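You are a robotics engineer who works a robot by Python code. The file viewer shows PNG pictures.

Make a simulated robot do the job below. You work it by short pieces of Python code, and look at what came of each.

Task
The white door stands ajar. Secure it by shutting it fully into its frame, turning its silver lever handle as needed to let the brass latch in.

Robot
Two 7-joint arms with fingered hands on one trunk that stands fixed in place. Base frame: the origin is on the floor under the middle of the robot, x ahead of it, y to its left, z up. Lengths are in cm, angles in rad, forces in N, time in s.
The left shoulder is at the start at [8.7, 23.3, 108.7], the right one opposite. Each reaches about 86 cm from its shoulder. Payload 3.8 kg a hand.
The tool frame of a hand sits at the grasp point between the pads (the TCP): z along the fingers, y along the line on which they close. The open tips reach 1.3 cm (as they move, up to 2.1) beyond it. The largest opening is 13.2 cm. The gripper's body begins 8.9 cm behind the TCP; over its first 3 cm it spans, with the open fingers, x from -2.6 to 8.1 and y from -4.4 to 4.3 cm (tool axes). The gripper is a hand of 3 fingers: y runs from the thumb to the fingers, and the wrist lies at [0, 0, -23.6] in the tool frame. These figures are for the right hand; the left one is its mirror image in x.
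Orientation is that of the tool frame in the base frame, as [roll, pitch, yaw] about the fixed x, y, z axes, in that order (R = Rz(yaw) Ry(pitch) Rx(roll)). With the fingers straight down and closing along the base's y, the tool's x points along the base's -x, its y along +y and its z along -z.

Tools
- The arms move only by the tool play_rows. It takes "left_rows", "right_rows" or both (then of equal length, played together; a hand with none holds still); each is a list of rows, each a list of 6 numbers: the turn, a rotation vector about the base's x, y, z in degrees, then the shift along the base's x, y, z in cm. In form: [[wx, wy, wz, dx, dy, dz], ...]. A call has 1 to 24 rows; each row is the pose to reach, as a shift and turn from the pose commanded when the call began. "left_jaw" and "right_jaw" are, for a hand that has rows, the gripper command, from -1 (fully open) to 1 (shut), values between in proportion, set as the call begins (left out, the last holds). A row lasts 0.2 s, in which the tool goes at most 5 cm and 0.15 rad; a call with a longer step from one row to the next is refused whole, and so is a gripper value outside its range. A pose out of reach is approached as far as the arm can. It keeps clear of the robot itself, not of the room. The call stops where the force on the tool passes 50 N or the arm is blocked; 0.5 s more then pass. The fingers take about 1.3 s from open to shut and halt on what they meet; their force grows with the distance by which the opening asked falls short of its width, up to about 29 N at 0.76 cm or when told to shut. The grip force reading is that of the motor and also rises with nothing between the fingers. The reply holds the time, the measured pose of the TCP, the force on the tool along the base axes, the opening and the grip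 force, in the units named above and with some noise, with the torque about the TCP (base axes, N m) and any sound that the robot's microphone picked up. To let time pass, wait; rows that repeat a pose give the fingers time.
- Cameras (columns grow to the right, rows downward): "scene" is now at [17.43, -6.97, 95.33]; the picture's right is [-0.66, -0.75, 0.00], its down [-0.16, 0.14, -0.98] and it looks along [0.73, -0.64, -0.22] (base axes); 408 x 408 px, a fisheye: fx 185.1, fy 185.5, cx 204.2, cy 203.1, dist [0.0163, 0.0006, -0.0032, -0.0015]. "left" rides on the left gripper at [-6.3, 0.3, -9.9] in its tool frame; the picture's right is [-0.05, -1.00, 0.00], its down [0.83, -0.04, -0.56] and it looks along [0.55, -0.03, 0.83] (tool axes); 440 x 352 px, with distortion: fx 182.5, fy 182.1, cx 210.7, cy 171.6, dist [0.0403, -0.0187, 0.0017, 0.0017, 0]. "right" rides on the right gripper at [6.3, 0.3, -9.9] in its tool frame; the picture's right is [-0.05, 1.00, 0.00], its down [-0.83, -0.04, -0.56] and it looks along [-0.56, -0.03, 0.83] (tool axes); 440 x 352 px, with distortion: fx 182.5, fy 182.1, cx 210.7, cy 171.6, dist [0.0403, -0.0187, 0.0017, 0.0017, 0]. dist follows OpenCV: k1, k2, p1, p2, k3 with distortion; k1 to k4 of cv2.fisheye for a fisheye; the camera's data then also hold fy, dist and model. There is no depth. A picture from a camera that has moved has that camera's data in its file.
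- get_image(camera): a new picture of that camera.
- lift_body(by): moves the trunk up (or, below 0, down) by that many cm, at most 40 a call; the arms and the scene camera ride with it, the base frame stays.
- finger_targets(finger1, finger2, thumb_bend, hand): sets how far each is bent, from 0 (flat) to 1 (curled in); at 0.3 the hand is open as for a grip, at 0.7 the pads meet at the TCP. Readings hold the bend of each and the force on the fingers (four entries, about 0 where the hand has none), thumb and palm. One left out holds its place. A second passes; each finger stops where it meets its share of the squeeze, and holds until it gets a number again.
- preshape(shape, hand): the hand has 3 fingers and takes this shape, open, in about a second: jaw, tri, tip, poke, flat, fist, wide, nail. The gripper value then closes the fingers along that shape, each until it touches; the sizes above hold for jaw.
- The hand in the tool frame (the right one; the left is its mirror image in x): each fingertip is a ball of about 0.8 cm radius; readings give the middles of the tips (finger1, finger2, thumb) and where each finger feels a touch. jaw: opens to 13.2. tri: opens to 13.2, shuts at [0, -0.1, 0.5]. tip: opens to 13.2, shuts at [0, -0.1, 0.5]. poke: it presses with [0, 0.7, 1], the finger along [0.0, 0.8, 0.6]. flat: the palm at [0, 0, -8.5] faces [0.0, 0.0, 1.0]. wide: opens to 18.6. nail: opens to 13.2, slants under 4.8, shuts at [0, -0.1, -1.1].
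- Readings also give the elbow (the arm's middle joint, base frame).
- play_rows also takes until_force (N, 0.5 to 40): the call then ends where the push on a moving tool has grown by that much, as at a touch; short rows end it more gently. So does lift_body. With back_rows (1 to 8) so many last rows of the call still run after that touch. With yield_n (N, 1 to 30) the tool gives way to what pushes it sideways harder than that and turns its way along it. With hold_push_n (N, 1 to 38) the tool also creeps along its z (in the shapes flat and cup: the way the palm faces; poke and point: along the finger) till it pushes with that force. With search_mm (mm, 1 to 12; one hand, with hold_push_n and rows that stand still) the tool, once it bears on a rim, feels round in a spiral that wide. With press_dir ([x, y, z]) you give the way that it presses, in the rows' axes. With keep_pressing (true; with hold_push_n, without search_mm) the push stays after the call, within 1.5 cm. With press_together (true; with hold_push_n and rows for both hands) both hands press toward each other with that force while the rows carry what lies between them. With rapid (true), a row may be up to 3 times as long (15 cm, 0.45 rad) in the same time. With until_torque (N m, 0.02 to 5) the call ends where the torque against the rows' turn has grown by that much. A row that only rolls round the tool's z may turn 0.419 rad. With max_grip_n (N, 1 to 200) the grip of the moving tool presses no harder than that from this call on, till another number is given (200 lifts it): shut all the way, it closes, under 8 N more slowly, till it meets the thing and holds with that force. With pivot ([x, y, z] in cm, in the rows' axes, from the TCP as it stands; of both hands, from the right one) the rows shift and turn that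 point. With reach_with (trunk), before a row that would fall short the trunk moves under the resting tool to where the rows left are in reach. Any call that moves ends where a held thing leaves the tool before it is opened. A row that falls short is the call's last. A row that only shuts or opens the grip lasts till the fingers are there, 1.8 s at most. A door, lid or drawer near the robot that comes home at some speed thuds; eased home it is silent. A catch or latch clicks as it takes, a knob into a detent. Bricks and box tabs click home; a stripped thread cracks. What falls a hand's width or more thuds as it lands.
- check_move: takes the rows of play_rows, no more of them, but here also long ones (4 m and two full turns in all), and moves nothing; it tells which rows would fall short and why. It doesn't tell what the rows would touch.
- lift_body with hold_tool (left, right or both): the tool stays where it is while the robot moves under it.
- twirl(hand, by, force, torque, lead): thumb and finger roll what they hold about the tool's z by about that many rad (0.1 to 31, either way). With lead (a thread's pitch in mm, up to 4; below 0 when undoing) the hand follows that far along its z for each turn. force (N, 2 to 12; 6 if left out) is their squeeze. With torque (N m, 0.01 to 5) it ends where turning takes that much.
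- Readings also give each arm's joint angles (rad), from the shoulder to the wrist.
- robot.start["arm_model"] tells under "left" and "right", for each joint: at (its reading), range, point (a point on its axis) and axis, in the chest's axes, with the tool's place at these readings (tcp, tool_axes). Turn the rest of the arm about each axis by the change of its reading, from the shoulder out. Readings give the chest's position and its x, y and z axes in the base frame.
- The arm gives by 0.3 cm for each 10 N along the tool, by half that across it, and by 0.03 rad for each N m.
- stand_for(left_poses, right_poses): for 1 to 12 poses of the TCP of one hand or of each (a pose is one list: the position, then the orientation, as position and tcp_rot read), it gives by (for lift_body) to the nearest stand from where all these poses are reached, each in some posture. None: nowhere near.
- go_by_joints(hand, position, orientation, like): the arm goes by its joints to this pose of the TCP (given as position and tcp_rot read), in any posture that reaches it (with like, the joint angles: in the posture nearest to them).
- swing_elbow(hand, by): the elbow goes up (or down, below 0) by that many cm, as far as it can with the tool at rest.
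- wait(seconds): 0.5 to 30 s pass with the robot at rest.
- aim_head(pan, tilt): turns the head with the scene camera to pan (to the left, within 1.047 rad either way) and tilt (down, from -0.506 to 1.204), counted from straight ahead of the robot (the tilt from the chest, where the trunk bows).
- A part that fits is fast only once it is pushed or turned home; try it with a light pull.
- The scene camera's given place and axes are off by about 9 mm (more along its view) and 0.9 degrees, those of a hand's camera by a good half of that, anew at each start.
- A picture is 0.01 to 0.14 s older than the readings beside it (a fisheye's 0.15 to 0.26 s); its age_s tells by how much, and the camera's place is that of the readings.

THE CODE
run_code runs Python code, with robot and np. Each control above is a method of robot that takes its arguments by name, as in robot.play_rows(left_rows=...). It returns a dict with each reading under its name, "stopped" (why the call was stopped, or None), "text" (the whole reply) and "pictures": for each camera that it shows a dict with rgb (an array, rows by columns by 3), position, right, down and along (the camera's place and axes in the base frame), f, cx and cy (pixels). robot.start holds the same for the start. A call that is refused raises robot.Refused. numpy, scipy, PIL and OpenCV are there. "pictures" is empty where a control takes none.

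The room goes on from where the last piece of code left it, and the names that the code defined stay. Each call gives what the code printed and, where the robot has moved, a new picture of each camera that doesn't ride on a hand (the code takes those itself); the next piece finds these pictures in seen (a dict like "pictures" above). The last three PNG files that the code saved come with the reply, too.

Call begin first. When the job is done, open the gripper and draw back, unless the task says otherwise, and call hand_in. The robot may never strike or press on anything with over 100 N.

Request:
begin()

```text
The code runs in /workdir/runs/start0.
t: 0.0
left_position: [37.02, -2.89, 107.6]
left_tcp_rot: [-3.141, -0.002, 3.141]
left_force: [-0.8, -0.2, 0.0]
left_ft_torque: [-0.05, 0.0, -0.01]
left_opening: 13.18
left_finger_force: 0.0
left_shape: jaw
left_bend: [0.3, 0.3, 0.3]
left_finger forces: [0.0, 0.0, 0.1, 0.0, 0.0, 0.1]
left_fingertips: [[-1.22, 7.44, 0.49], [1.26, 7.4, 0.52], [-0.04, -7.48, 0.29]]
left_joint angles: [2.295, 0.632, -0.948, 1.735, -1.171, 1.929, 0.175]
left_elbow: [39.26, 24.81, 119.53]
right_position: [24.7, -27.75, 115.88]
right_tcp_rot: [-3.141, 0.0, -3.14]
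right_force: [-0.4, 0.4, -0.2]
right_ft_torque: [0.02, 0.0, 0.0]
right_opening: 13.19
right_finger_force: 0.1
right_shape: jaw
right_bend: [0.3, 0.3, 0.3]
right_finger forces: [0.0, 0.1, 0.1, 0.0, 0.0, 0.0]
right_fingertips: [[1.2, 7.39, 0.46], [-1.21, 7.48, 0.48], [0.03, -7.53, 0.39]]
right_joint angles: [0.895, 2.238, 0.496, 2.047, -0.515, 1.93, 2.55]
right_elbow: [8.36, -49.57, 126.58]
trunk travel left (down, up): [-37.5, 10.7]
chest position: [4.08, -0.06, 107.51]
chest axes: [[0.8929, -0.0002, -0.4503], [0.0002, 1.0, 0.0], [0.4503, -0.0001, 0.8929]]
head pan, tilt: [-0.719, 0.218]
at 0 s; pictures: scene
```

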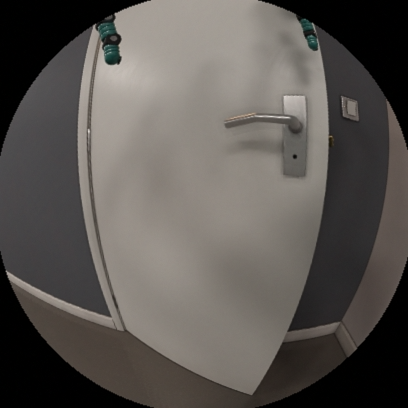

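```python
from PIL import Image
import cv2
print({k:v for k,v in robot.start.items() if k not in('pictures','text')})
def save(p,name,s=2):
    im=Image.fromarray(p['rgb']); im=im.resize((im.width*s,im.height*s),Image.LANCZOS); im.save(name)
P={}
for c in ['scene','left','right']:
    r=robot.get_image(camera=c)
    p=r['pictures'][c]; P[c]=p
    print(c,{k:v for k,v in p.items() if k!='rgb'})
    save(p,c+'.png',3 if c=='scene' else 2)
```

```text
{'stopped': None, 't': 0.0, 'left_position': [37.02, -2.89, 107.6], 'left_tcp_rot': [-3.141, -0.002, 3.141], 'left_force': [-0.8, -0.2, 0.0], 'left_ft_torque': [-0.05, 0.0, -0.01], 'left_opening': 13.18, 'left_finger_force': 0.0, 'left_shape': 'jaw', 'left_bend': [0.3, 0.3, 0.3], 'left_finger forces': [0.0, 0.0, 0.1, 0.0, 0.0, 0.1], 'left_fingertips': [[-1.22, 7.44, 0.49], [1.26, 7.4, 0.52], [-0.04, -7.48, 0.29]], 'left_joint angles': [2.295, 0.632, -0.948, 1.735, -1.171, 1.929, 0.175], 'left_elbow': [39.26, 24.81, 119.53], 'right_position': [24.7, -27.75, 115.88], 'right_tcp_rot': [-3.141, 0.0, -3.14], 'right_force': [-0.4, 0.4, -0.2], 'right_ft_torque': [0.02, 0.0, 0.0], 'right_opening': 13.19, 'right_finger_force': 0.1, 'right_shape': 'jaw', 'right_bend': [0.3, 0.3, 0.3], 'right_finger forces': [0.0, 0.1, 0.1, 0.0, 0.0, 0.0], 'right_fingertips': [[1.2, 7.39, 0.46], [-1.21, 7.48, 0.48], [0.03, -7.53, 0.39]], 'right_joint angles': [0.895, 2.238, 0.496, 2.047, -0.515, 1.93, 2.55], 'right_elbow': [8.36, -49.57, 126.58], 'trunk travel left (down, up)': [-37.5, 10.7], 'chest position': [4.08, -0.06, 107.51], 'chest axes': [[0.8929, -0.0002, -0.4503], [0.0002, 1.0, 0.0], [0.4503, -0.0001, 0.8929]], 'head pan, tilt': [-0.719, 0.218], 'arm_model': {'left': {'at': [2.29581, 0.63111, -0.94719, 1.73503, -1.17146, 1.92807, 0.17488], 'range':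 [[-1.15192, 2.96706], [-0.40143, 2.56563], [-2.56563, 2.56563], [0.03491, 2.51327], [-2.86234, 2.86234], [-2.00713, 2.00713], [-3.00197, 3.00197]], 'point': [[2.0, 17.39, 0.0], [3.53, 23.29, 3.24], [10.37, 24.5, 9.96], [25.79, 24.62, 26.71], [24.88, 15.76, 31.19], [18.75, -2.91, 36.04], [21.23, -2.91, 31.13]], 'axis': [[0.0, -0.9553, -0.2955], [-0.6631, -0.2212, 0.7151], [-0.7078, -0.1253, -0.6952], [0.6804, -0.3852, -0.6234], [0.3028, 0.9225, -0.2394], [0.8794, -0.1735, 0.4434], [-0.4502, 0.0004, 0.8929]], 'slides': [False, False, False, False, False, False, False], 'tcp': [29.39, -2.92, 14.93], 'tool_axes': [[-0.8929, -0.0004, -0.4502], [-0.0002, 1.0, -0.0005], [0.4502, -0.0004, -0.8929]]}, 'right': {'at': [0.89605, 2.23699, 0.49567, 2.04745, -0.5147, 1.92946, 2.54923], 'range': [[-1.15192, 2.96706], [-0.40143, 2.56563], [-2.56563, 2.56563], [0.03491, 2.51327], [-2.86234, 2.86234], [-2.00713, 2.00713], [-3.00197, 3.00197]], 'point': [[2.0, -17.39, 0.0], [3.59, -24.07, 0.73], [0.89, -32.05, 5.47], [-4.82, -49.37, 19.09], [-2.34, -43.53, 26.79], [3.9, -27.82, 37.91], [6.38, -27.82, 33.0]], 'axis': [[0.0, -0.9553, 0.2955], [-0.6247, -0.2307, -0.746], [-0.2796, -0.8259, 0.4896], [-0.9384, 0.3429, 0.0424], [0.3085, 0.7767, 0.5492], [-0.7404, 0.5586, -0.374], [0.4509, 0.0, -0.8926]], 'slides': [False, False, False, False, False, False, False], 'tcp': [14.56, -27.82, 16.81], 'tool_axes': [[-0.8926, 0.0003, -0.4509], [0.0003, 1.0, 0.0001], [0.4509, 0.0, -0.8926]]}}}
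scene {'position': array([17.43, -6.97, 95.33]), 'right': array([-0.6594, -0.7518,  0.    ]), 'down': array([-0.1633,  0.1433, -0.9761]), 'along': array([ 0.7338, -0.6437, -0.2173]), 'f': 185.1, 'cx': 204.2, 'cy': 203.1, 'fy': 185.5, 'dist': array([ 0.0163,  0.0006, -0.0032, -0.0015]), 'model': 'fisheye', 'age_s': 0.191}
left {'position': array([ 43.33,  -2.55, 117.56]), 'right': array([ 5.120e-02, -9.986e-01,  8.000e-04]), 'down': array([-0.8308, -0.0423,  0.5549]), 'along': array([-0.5541, -0.0291, -0.8319]), 'f': 182.5, 'cx': 210.7, 'cy': 171.6, 'fy': 182.1, 'dist': array([ 0.0403, -0.0187,  0.0017,  0.0017,  0.    ]), 'model': 'radial', 'age_s': 0.022}
right {'position': array([ 18.5 , -27.35, 125.76]), 'right': array([ 5.400e-02,  9.985e-01, -2.000e-04]), 'down': array([ 0.8309, -0.0449,  0.5546]), 'along': array([ 0.5539, -0.0302, -0.8321]), 'f': 182.5, 'cx': 210.7, 'cy': 171.6, 'fy': 182.1, 'dist': array([ 0.0403, -0.0187,  0.0017,  0.0017,  0.    ]), 'model': 'radial', 'age_s': 0.043}
at 0 s; pictures: scene.png, left.png, right.png
```

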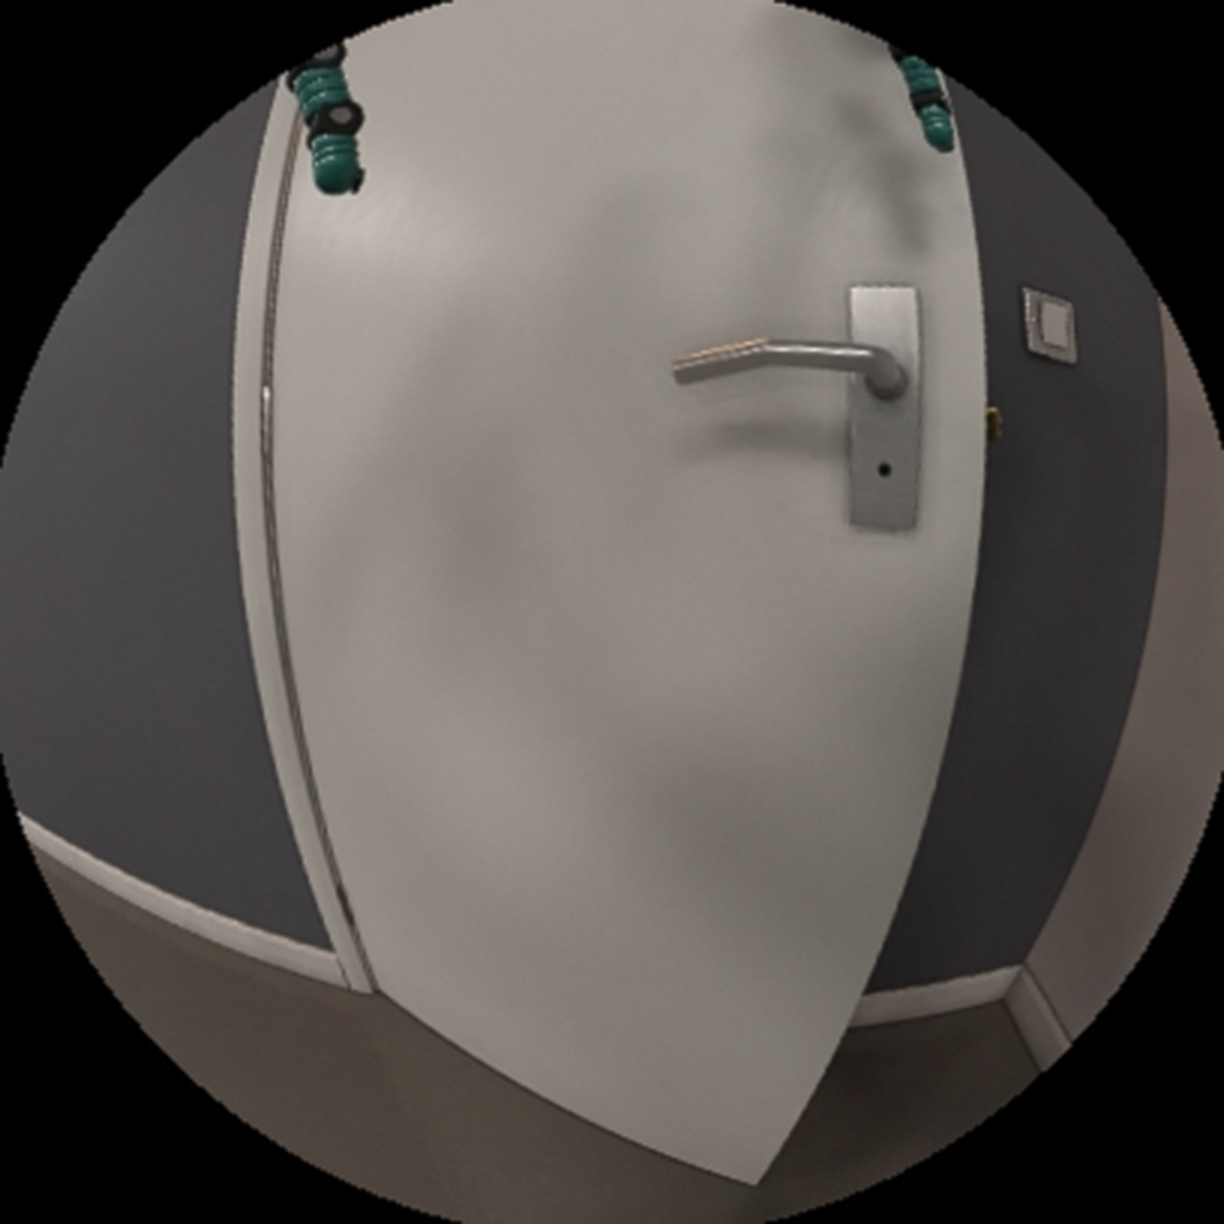

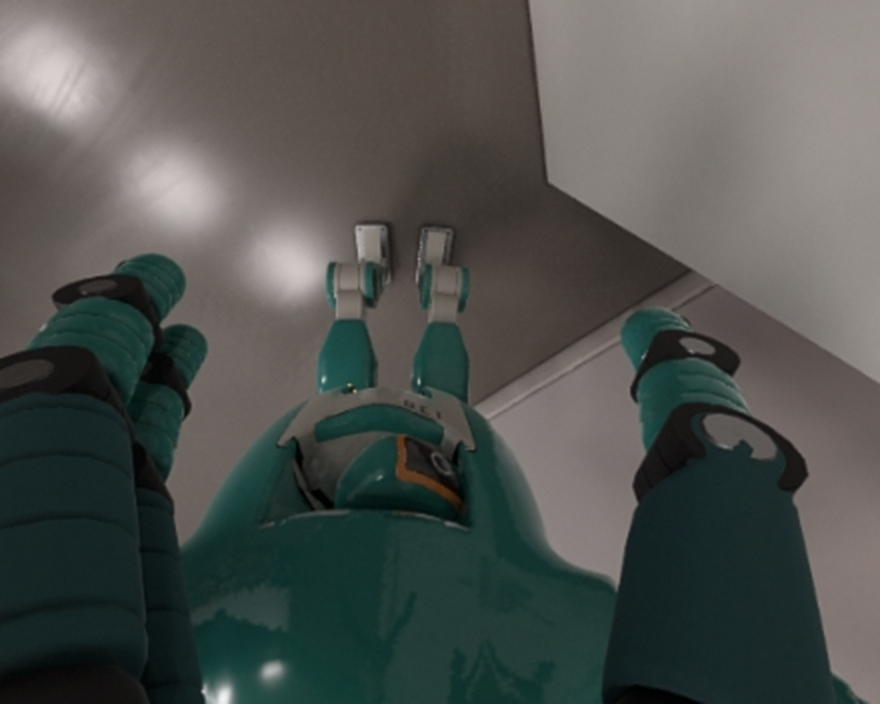

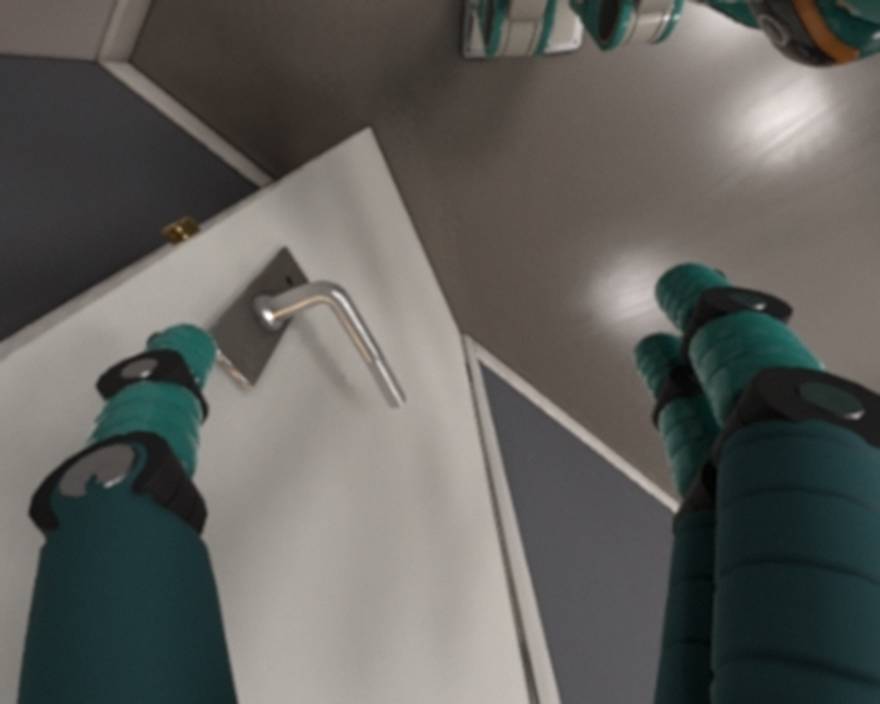

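```python
def ray(p,u,v):
    K=np.array([[p['f'],0,p['cx']],[0,p.get('fy',p['f']),p['cy']],[0,0,1.]])
    pt=np.array([[[u,v]]],float)
    if p['model']=='fisheye':
        x=(u-p['cx'])/p['f'];y=(v-p['cy'])/p['fy'];rd=np.hypot(x,y);th=rd;k=p['dist']
        for i in range(30): th=rd/(1+k[0]*th**2+k[1]*th**4+k[2]*th**6+k[3]*th**8)
        d=np.array([x/rd*np.sin(th),y/rd*np.sin(th),np.cos(th)])
    else:
        n=cv2.undistortPoints(pt,K,np.array(p['dist']))[0,0]; d=np.array([n[0],n[1],1])
    w=d[0]*p['right']+d[1]*p['down']+d[2]*p['along']
    return np.array(p['position']),w/np.linalg.norm(w)
def rs(p,u,v,s): return ray(p,(u+.5)/s-.5,(v+.5)/s-.5)
def floor(r,z=0):
    o,d=r; return o+d*(z-o[2])/d[2]
def tri(*rays):
    A=np.zeros((3,3));b=np.zeros(3)
    for o,d in rays:
        M=np.eye(3)-np.outer(d,d);A+=M;b+=M@o
    x=np.linalg.solve(A,b)
    return x.round(2),[round(float(np.linalg.norm(np.cross(x-o,d))),2) for o,d in rays]
def proj(p,X):
    d=np.array(X)-p['position'];c=np.array([d@p['right'],d@p['down'],d@p['along']])
    if p['model']=='fisheye':
        r=np.hypot(c[0],c[1]);th=np.arctan2(r,c[2]);k=p['dist'];rd=th*(1+k[0]*th**2+k[1]*th**4+k[2]*th**6+k[3]*th**8)
        return np.array([p['cx']+p['f']*rd*c[0]/r,p['cy']+p['fy']*rd*c[1]/r])
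    K=np.array([[p['f'],0,p['cx']],[0,p['fy'],p['cy']],[0,0,1.]])
    return cv2.projectPoints(c.reshape(1,1,3),np.zeros(3),np.zeros(3),K,np.array(p['dist']))[0].ravel()
S,L,R=P['scene'],P['left'],P['right']
print('door free corner',floor(rs(S,756,1185,3),1),floor(rs(R,370,127,2),1),floor(rs(L,547,181,2),1))
print('hinge bottom',floor(rs(S,378,991,3),1),floor(rs(R,464,335,2),1))
print('wall left',floor(rs(S,350,990,3)),floor(rs(S,30,843,3)),floor(rs(R,480,345,2)),floor(rs(R,680,503,2)))
print('wall right',floor(rs(S,848,1028,3)),floor(rs(S,1003,999,3)),floor(rs(R,272,180,2)),floor(rs(R,131,62,2)))
print('side wall',floor(rs(S,1043,1072,3)),floor(rs(R,152,0,2)),floor(rs(L,690,270,2)),floor(rs(L,478,405,2)))
print('tip',tri(rs(S,676,373,3),rs(R,398,404,2)))
print('kink',tri(rs(S,768,352,3),rs(R,375,360,2)))
print('bend',tri(rs(S,872,357,3),rs(R,331,291,2)))
print('base',tri(rs(S,886,381,3),rs(R,267,312,2)))
print('latch',tri(rs(S,994,424,3),rs(R,181,230,2)))
print('plate TL',tri(rs(S,851,286,3),rs(R,250,388,2)))
print('plate BR',tri(rs(S,916,531,3),rs(R,286,246,2)))
print('keyhole',tri(rs(S,884,469,3),rs(R,290,280,2)))
```

```text
door free corner [ 26.43511549 -43.0847667    1.        ] [ 24.54459575 -42.94866567   1.        ] [ 25.0458879 -40.2686572   1.       ]
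hinge bottom [101.21214823 -16.97060027   1.        ] [ 98.23309904 -14.67006691   1.        ]
wall left [105.19092221 -11.73157806   0.        ] [203.1953907   82.66968019   0.        ] [ 1.04150689e+02 -7.91576391e+00  1.42108547e-14] [218.22566938 107.84981857   0.        ]
wall right [ 33.57137604 -80.8468224    0.        ] [   7.37911932 -105.71910465    0.        ] [ 37.30084219 -75.94582394   0.        ] [   6.20748527 -105.60645418    0.        ]
side wall [ -7.61896    -90.58369845   0.        ] [-5.80929421e+00 -9.43384286e+01  1.42108547e-14] [ -0.51587507 -94.88250031   0.        ] [-65.7746368  -32.64546515   0.        ]
tip (array([ 39.76, -30.86, 102.39]), [0.44, 0.44])
kink (array([ 34.33, -32.12, 103.14]), [0.54, 0.54])
bend (array([ 28.93, -34.32, 102.65]), [0.21, 0.21])
base (array([ 30.27, -39.31, 102.47]), [0.37, 0.37])
latch (array([ 24.62, -44.16, 100.58]), [0.44, 0.44])
plate TL (array([ 32.09, -38.69, 108.68]), [0.41, 0.41])
plate BR (array([ 28.42, -40.19,  93.54]), [0.33, 0.33])
keyhole (array([ 30.26, -39.21,  97.09]), [0.27, 0.27])
at 0 s; pictures: none, as the robot has not moved
```

```python
from scipy.spatial.transform import Rotation as Ro
last=dict(robot.start)
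def upd(r):
    global last
    last={**last,**{k:v for k,v in r.items() if k not in('pictures',)}}
    return r
def pose(h): return np.array(last[h+'_position'],float),Ro.from_euler('xyz',last[h+'_tcp_rot'])
def rows_to(h,p,Rt,step=2.5,ang=0.1,n=None):
    p0,R0=pose(h); w=(Rt*R0.inv()).as_rotvec(); d=np.array(p)-p0
    if n is None: n=int(max(1,np.ceil(np.linalg.norm(d)/step),np.ceil(np.linalg.norm(w)/ang)))
    return [list(np.degrees(w)*i/n)+list(d*i/n) for i in range(1,n+1)]
def show(r,h='right'):
    print('stopped',r.get('stopped'),'t',r.get('t'))
    for k in ['position','tcp_rot','force','ft_torque','opening','finger_force','finger forces','elbow','joint angles']:
        print(' ',k,r.get(h+'_'+k))
    for k in r:
        if 'sound' in k or 'heard' in k: print(k,r[k])
def zy(z,y):
    z=np.array(z,float);z/=np.linalg.norm(z);y=np.array(y,float);y-=z*(y@z);y/=np.linalg.norm(y)
    return Ro.from_matrix(np.c_[np.cross(y,z),y,z])
def pic(c,name=None,s=2):
    p=robot.get_image(camera=c)['pictures'][c]
    save(p,(name or c)+'.png',s); return p
# left hand: camera on top, looking toward handle
for z,y in [([0,-1,0.3],[1,0,0]),([0,-1,-0.3],[-1,0,0]),([0.3,-1,0.3],[1,0,0])]:
    Rt=zy(z,y); print(Rt.as_matrix().round(2), Rt.apply([0.55,-0.03,0.83]))
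    print(robot.check_move(left_rows=rows_to('left',[48,5,110],Rt,n=20))['text'])
```

```text
[[ 0.    1.    0.  ]
 [-0.29  0.   -0.96]
 [-0.96  0.    0.29]] [-0.03       -0.95303715 -0.28830571]
every row is in reach
left fingertips at the last pose, as now bent (base frame): [[55.5, 4.8, 111.2], [55.5, 4.1, 108.9], [40.6, 4.6, 110.1]]
[[ 0.   -1.    0.  ]
 [-0.29  0.   -0.96]
 [ 0.96  0.   -0.29]] [ 0.03       -0.95303715  0.28830571]
every row is in reach
left fingertips at the last pose, as now bent (base frame): [[40.7, 4.8, 108.6], [40.7, 4.1, 110.9], [55.6, 4.6, 109.8]]
[[ 0.    0.96  0.28]
 [-0.29  0.26 -0.92]
 [-0.96 -0.08  0.28]] [ 0.20038984 -0.93005403 -0.29520065]
every row is in reach
left fingertips at the last pose, as now bent (base frame): [[55.3, 6.8, 110.6], [55.3, 6.1, 108.3], [41.0, 2.6, 110.6]]
at 0 s; pictures: scene
```

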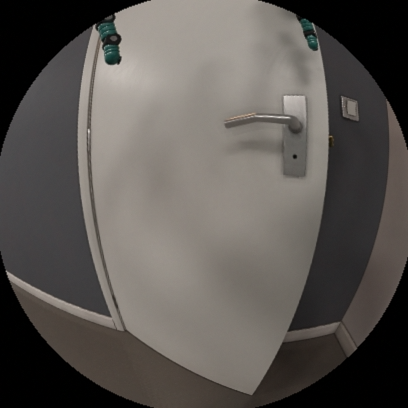

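```python
Rt=zy([0,-1,0.3],[1,0,0])
rows=rows_to('left',[50,2,108],Rt,n=24);print(np.linalg.norm(rows[0][:3]))
r=upd(robot.play_rows(left_rows=rows));show(r,'left')
L1=pic('left','left',3)
print({k:v for k,v in L1.items() if k!='rgb'})
```

```text
5.420876961744429
stopped None t 5.2
  position [50.2, 1.97, 107.86]
  tcp_rot [-0.018, 1.275, -1.59]
  force [0.7, -0.5, -0.1]
  ft_torque [0.0, 0.01, -0.01]
  opening 13.18
  finger_force 0.2
  finger forces [0.0, 0.0, 0.0, 0.1, 0.0, 0.0]
  elbow [28.11, 36.89, 84.71]
  joint angles [1.019, 0.599, -0.112, 1.829, -0.923, 0.927, -2.545]
{'position': array([ 50.46,  13.21, 110.96]), 'right': array([-0.9984,  0.0172,  0.0546]), 'down': array([-0.0473,  0.2887, -0.9563]), 'along': array([-0.0323, -0.9573, -0.2874]), 'f': 182.5, 'cx': 210.7, 'cy': 171.6, 'fy': 182.1, 'dist': array([ 0.0403, -0.0187,  0.0017,  0.0017,  0.    ]), 'model': 'radial', 'age_s': 0.033}
at 5 s; pictures: scene, left.png
```

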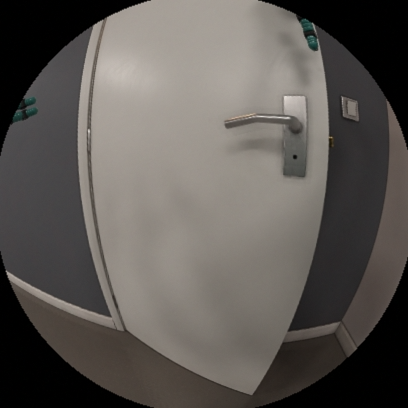

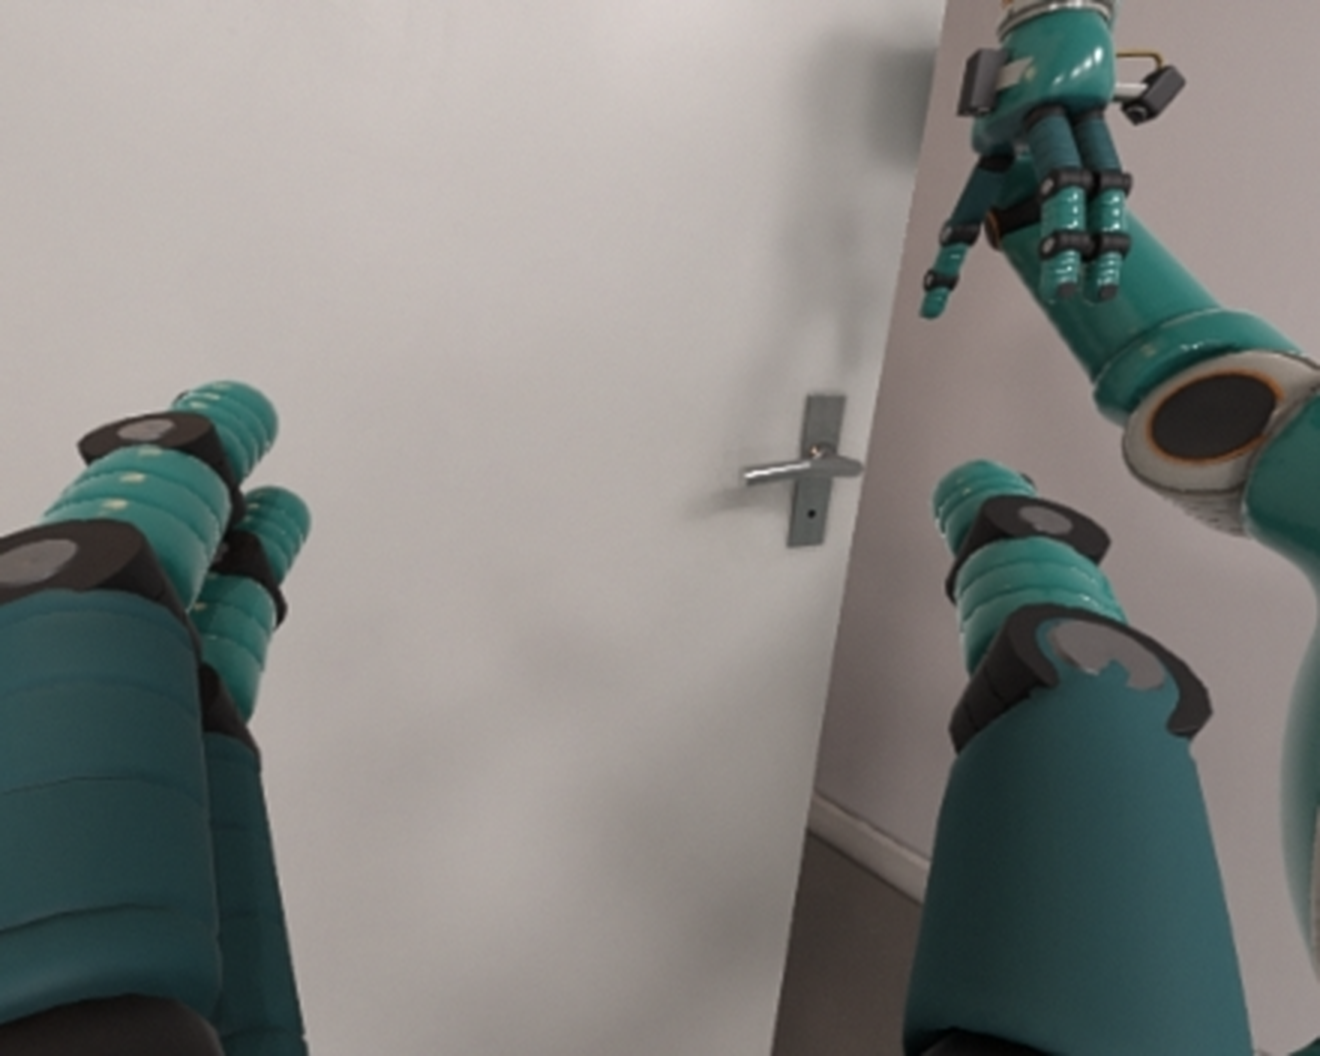

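```python
from PIL import ImageDraw
def crop(p,name,x0,y0,x1,y1,s=10,pts=None,grid=10):
    im=Image.fromarray(p['rgb']).crop((x0,y0,x1,y1)).resize(((x1-x0)*s,(y1-y0)*s),Image.BICUBIC)
    d=ImageDraw.Draw(im)
    for x in range((x0//grid+1)*grid,x1,grid):
        X=(x-x0+.5)*s; d.line([X,0,X,10],fill='red'); d.text((X+2,10),str(x),fill='red')
    for y in range((y0//grid+1)*grid,y1,grid):
        Y=(y-y0+.5)*s; d.line([0,Y,10,Y],fill='red'); d.text((12,Y-5),str(y),fill='red')
    for X in (pts if pts is not None else []):
        u,v=proj(p,X); a,b=(u-x0+.5)*s,(v-y0+.5)*s; d.ellipse([a-3,b-3,a+3,b+3],outline='blue',width=2)
    im.save(name+'.png')
crop(S,'a',215,85,345,185,8);crop(R,'b',75,100,215,215,8);crop(L1,'c',235,120,300,190,12)
```

```text
at 5 s; pictures: a.png, b.png, c.png
```

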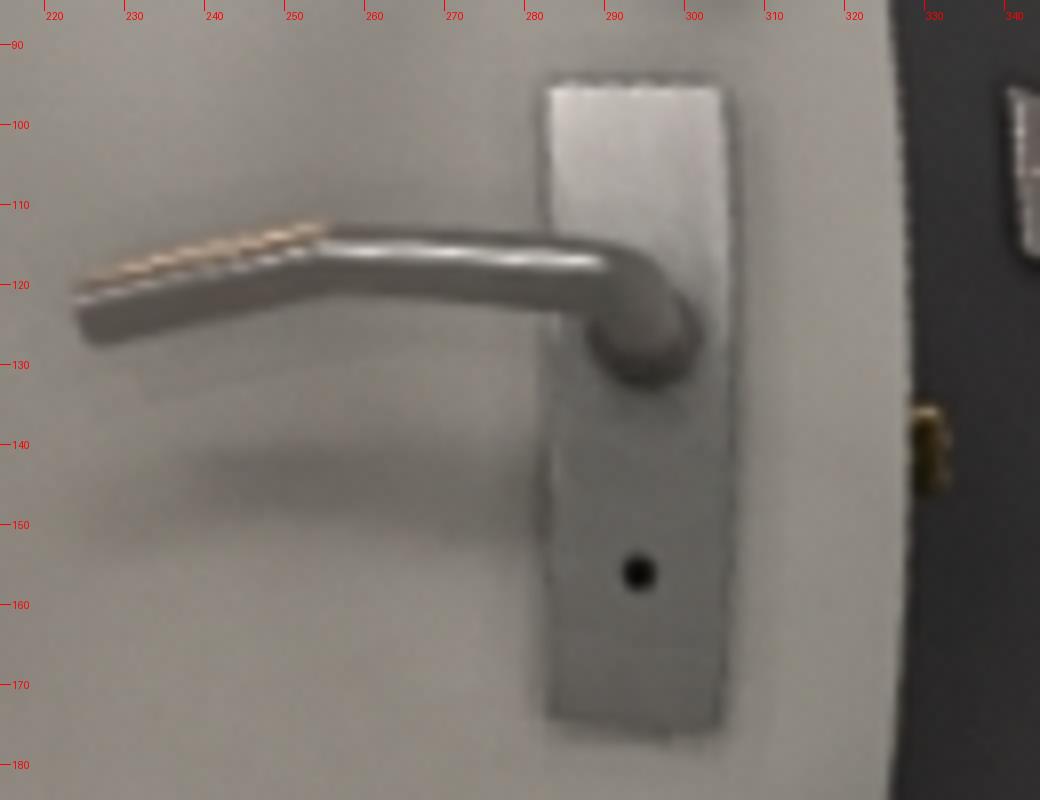

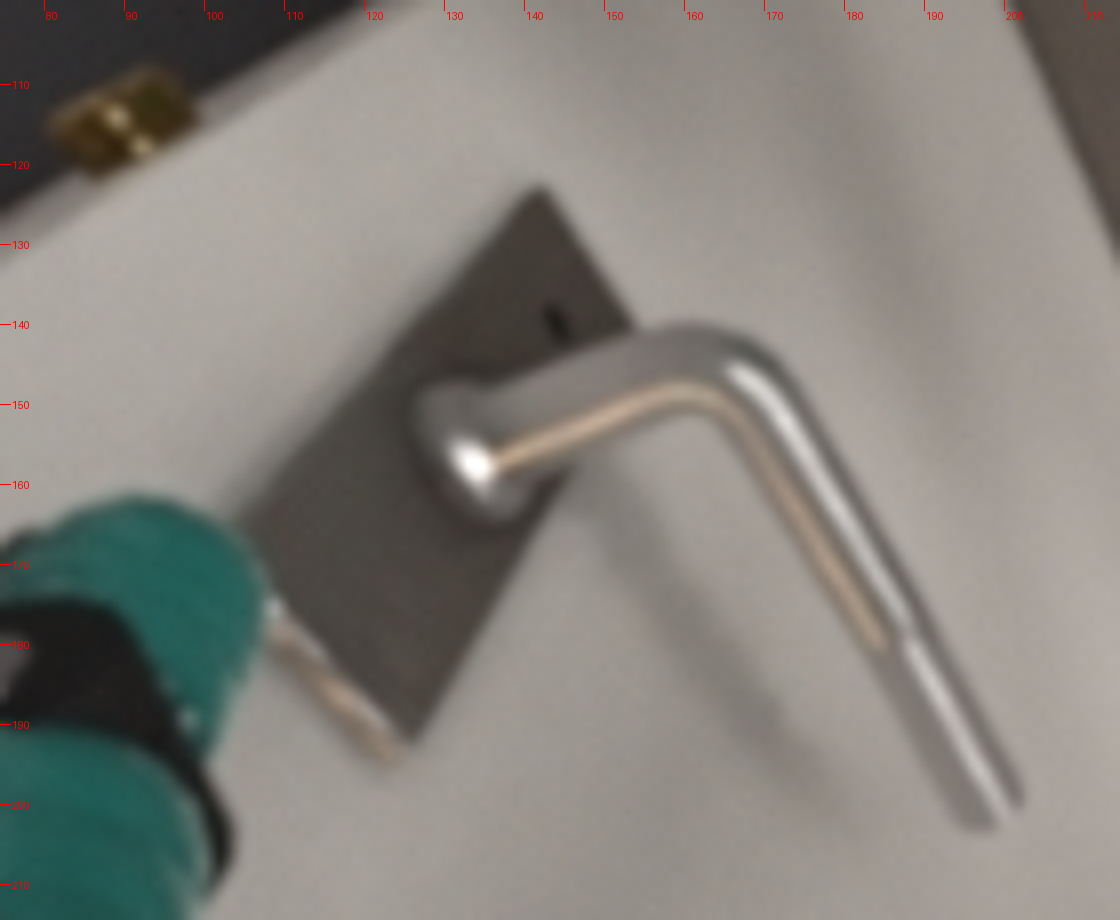

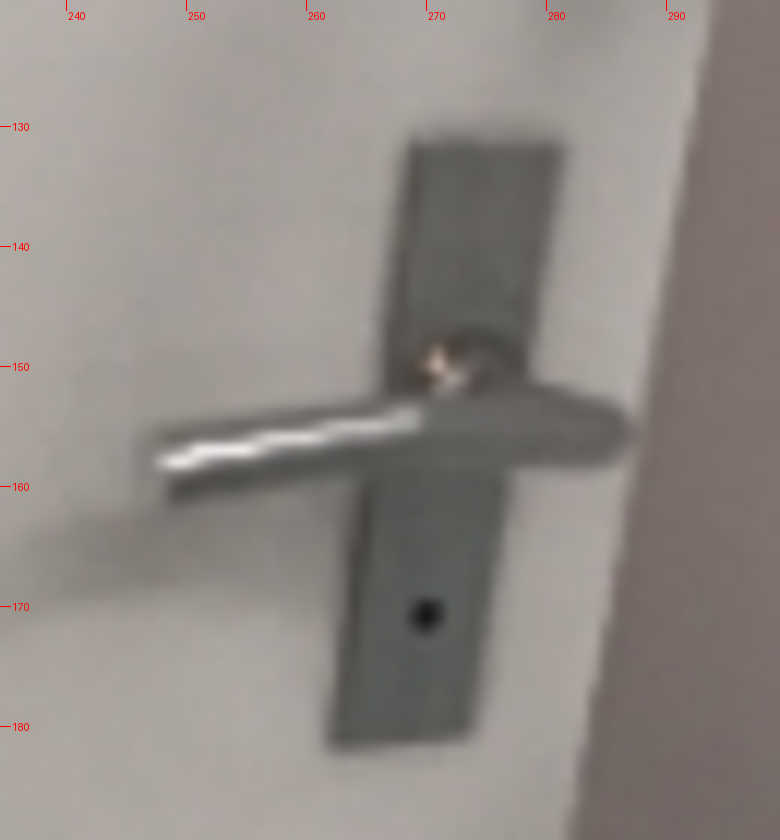

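```python
F={'tip':[(224.5,123.8),(198.5,201.5),(247.5,158.5)],
'kink':[(255,117),(185.5,180),(269,155.3)],
'base':[(295,126),(133,156),(273,150.5)],
'key':[(294.4,156),(144,140),(270,170.7)],
'TL':[(283,95),(126,192),(268.7,131.2)],
'BR':[(304.5,176.5),(142,122.3),(274,181)],
'corner':[(293,119),(165,142),(285,155.5)]}
for k,v in F.items():
    rr=[ray(p,*x) for p,x in zip((S,R,L1),v)]
    print(k,tri(*rr),'RL',tri(*rr[1:]))
# door frame
def dirs(a):
    a=np.radians(a); u=np.array([np.cos(a),np.sin(a),0]); n=np.array([-np.sin(a),np.cos(a),0]); return u,n
u,n=dirs(20)
G=np.array([35,-32,103.])
H=np.array([100,-14.5,0])
for name,z,y in [('front fingers top',-n,[0,0,1]),('front thumb top',-n,[0,0,-1]),
    ('45 fingers top',-n+[0,0,-1],[0,0,1]),('45 thumb top',-n+[0,0,-1],[0,0,-1]),
    ('skew fingers top',-n+0.5*u,[0,0,1]),('skew thumb top',-n+0.5*u,[0,0,-1])]:
    Rt=zy(z,y)
    print(name,robot.check_move(right_rows=rows_to('right',G,Rt,n=24))['text'])
```

```text
tip (array([ 39.99, -30.87, 102.03]), [0.52, 0.42, 0.46]) RL (array([ 40.33, -30.61, 101.82]), [0.27, 0.27])
kink (array([ 34.49, -32.24, 102.82]), [0.47, 0.54, 0.44]) RL (array([ 34.8 , -32.03, 102.67]), [0.38, 0.38])
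base (array([ 30.53, -39.55, 102.48]), [0.52, 0.33, 0.33]) RL (array([ 30.84, -39.36, 102.42]), [0.13, 0.13])
key (array([ 30.57, -39.57,  96.68]), [0.57, 0.2, 0.46]) RL (array([ 30.85, -39.58,  96.31]), [0.04, 0.04])
TL (array([ 32.57, -38.96, 108.24]), [0.77, 0.32, 0.63]) RL (array([ 33.07, -38.95, 107.85]), [0.11, 0.11])
BR (array([ 28.62, -40.44,  93.15]), [0.48, 0.18, 0.4]) RL (array([ 28.83, -40.47,  92.81]), [0.08, 0.08])
corner (array([ 28.84, -34.56, 102.29]), [0.54, 0.26, 0.51]) RL (array([ 29.16, -34.5 , 101.99]), [0.21, 0.21])
front fingers top right hand would fall short: row 8, 9, 10, 11, 12, 13, 14, 15, 16, 17, 18, 19, 20, 21, 22, 23, 24 (row 8: joint 2, 4, 7 at its end (1 is at the shoulder); short by 0.7 cm and 0.105 rad; the last pose is in reach with the trunk moved by 5.0 cm; with reach_with the robot looks for a place from which the rows are in reach)
right fingertips at the last pose, as now bent (base frame): [[36.2, -32.1, 110.4], [34.0, -32.9, 110.4], [35.1, -32.4, 95.5]]
front thumb top right hand would fall short: row 15, 16, 17, 18, 19, 20, 21, 22, 23, 24 (row 15: joint 2, 6 at its end (1 is at the shoulder); short by 0.7 cm and 0.07 rad; the last pose is in reach with the trunk moved by 5.0 cm; with reach_with the robot looks for a place from which the rows are in reach)
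right fingertips at the last pose, as now bent (base frame): [[34.0, -32.9, 95.6], [36.3, -32.1, 95.6], [35.1, -32.4, 110.5]]
45 fingers top right hand would fall short: row 8, 9, 10, 11, 12, 13, 14, 15, 16, 17, 18, 19, 20, 21, 22, 23, 24 (row 8: joint 2, 7 at its end (1 is at the shoulder); short by 0.7 cm and 0.14 rad; another posture of the arm reaches the last pose; with reach_with the robot looks for a place from which the rows are in reach)
right fingertips at the last pose, as now bent (base frame): [[38.0, -36.9, 107.9], [35.7, -37.7, 107.9], [33.3, -27.3, 97.4]]
45 thumb top every row is in reach
right fingertips at the last pose, as now bent (base frame): [[32.2, -27.9, 97.4], [34.4, -27.1, 97.4], [36.9, -37.3, 108.0]]
skew fingers top right hand would fall short: row 9, 10, 11, 12, 13, 14, 15, 16, 17, 18, 19, 20, 21, 22, 23, 24 (row 9: joint 2, 4 at its end (1 is at the shoulder); short by 0.9 cm and 0.122 rad; the last pose is in reach with the trunk moved by -30.0 cm; with reach_with the robot looks for a place from which the rows are in reach)
right fingertips at the last pose, as now bent (base frame): [[36.1, -31.5, 110.4], [34.5, -33.3, 110.4], [35.3, -32.3, 95.5]]
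skew thumb top right hand would fall short: row 14, 15, 16, 17, 18, 19, 20, 21, 22, 23, 24 (row 14: joint 4, 6 at its end (1 is at the shoulder); short by 1.0 cm and 0.105 rad; the last pose is in reach with the trunk moved by -30.0 cm; with reach_with the robot looks for a place from which the rows are in reach)
right fingertips at the last pose, as now bent (base frame): [[34.5, -33.3, 95.6], [36.2, -31.5, 95.6], [35.2, -32.3, 110.5]]
at 5 s; pictures: scene
```

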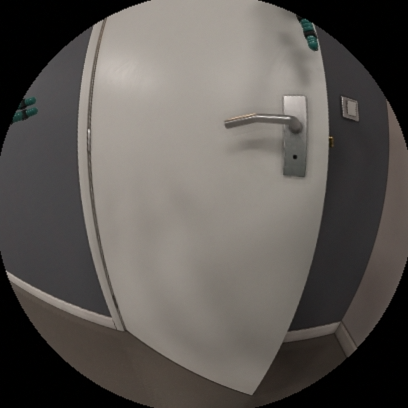

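```python
r=upd(robot.lift_body(by=9));print(r['text'])
```

```text
t: 6.9
left_position: [50.26, 1.92, 116.6]
left_tcp_rot: [-0.016, 1.272, -1.588]
left_force: [1.1, -1.3, 0.9]
left_ft_torque: [0.04, 0.05, 0.01]
left_opening: 13.18
left_finger_force: 0.1
left_shape: jaw
left_bend: [0.3, 0.3, 0.3]
left_finger forces: [0.0, 0.0, 0.0, 0.0, 0.0, 0.1]
left_fingertips: [[-1.22, 7.44, 0.49], [1.26, 7.4, 0.52], [-0.04, -7.48, 0.29]]
left_joint angles: [0.853, 0.419, -0.091, 1.604, -0.981, 1.087, -2.613]
left_elbow: [25.55, 33.05, 95.0]
right_position: [24.87, -27.8, 124.69]
right_tcp_rot: [-3.141, 0.0, 3.141]
right_force: [0.1, 0.7, 0.5]
right_ft_torque: [0.02, 0.01, -0.02]
right_opening: 13.19
right_finger_force: 0.0
right_shape: jaw
right_bend: [0.3, 0.3, 0.3]
right_finger forces: [0.1, 0.1, 0.1, 0.0, 0.0, 0.1]
right_fingertips: [[1.2, 7.39, 0.46], [-1.21, 7.48, 0.48], [0.03, -7.53, 0.39]]
right_joint angles: [0.581, 2.543, 0.201, 1.993, -0.456, 1.655, 2.135]
right_elbow: [-0.78, -42.35, 142.89]
trunk travel left (down, up): [-46.5, 1.7]
chest position: [-0.22, -0.02, 116.99]
chest axes: [[0.9798, 0.0001, -0.1998], [0.0, 1.0, 0.0001], [0.1998, -0.0001, 0.9798]]
head pan, tilt: [-0.719, 0.22]
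at 7 s; pictures: scene
```

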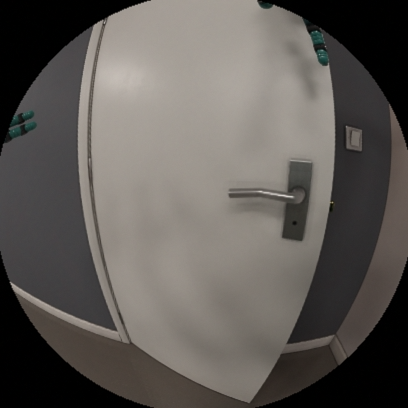

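```python
from scipy.optimize import least_squares
S2=pic('scene','scene',3); R2=pic('right','right',3)
print({k:v for k,v in S2.items() if k!='rgb'})
AM=robot.start['arm_model']
def chest():
    return np.array(last['chest position']),np.array(last['chest axes']).T
def fk(q,h='right',ch=None):
    m=AM[h];c,C=ch or chest()
    Rm=np.eye(3);t=np.zeros(3);pts=[]
    for i in range(7):
        a=np.array(m['axis'][i]);a/=np.linalg.norm(a);p=np.array(m['point'][i])
        pts.append(c+C@(Rm@p+t))
        Ri=Ro.from_rotvec(a*(q[i]-m['at'][i])).as_matrix()
        t=t+Rm@(p-Ri@p);Rm=Rm@Ri
    return c+C@(Rm@np.array(m['tcp'])+t),C@Rm@np.array(m['tool_axes']).T,np.array(pts)
p,M,pts=fk(last['right_joint angles']);print(p,M.round(3),pts.round(1))
```

```text
{'position': array([ 18.81,  -6.98, 107.09]), 'right': array([-6.592e-01, -7.520e-01,  5.000e-04]), 'down': array([-0.1643,  0.1434, -0.9759]), 'along': array([ 0.7338, -0.6434, -0.218 ]), 'f': 185.1, 'cx': 204.2, 'cy': 203.1, 'fy': 185.5, 'dist': array([ 0.0163,  0.0006, -0.0032, -0.0015]), 'model': 'fisheye', 'age_s': 0.199}
[ 24.86685158 -27.83477166 124.70463852] [[-1.     0.001 -0.   ]
 [ 0.001  1.    -0.001]
 [ 0.    -0.001 -1.   ]] [[  1.7 -17.4 116.6]
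 [  2.9 -24.2 116.7]
 [  1.1 -30.  124.2]
 [ -0.7 -42.4 143.2]
 [  7.8 -38.6 146.6]
 [ 24.9 -27.8 148.3]
 [ 24.9 -27.8 142.8]]
at 7 s; pictures: scene.png, right.png
```

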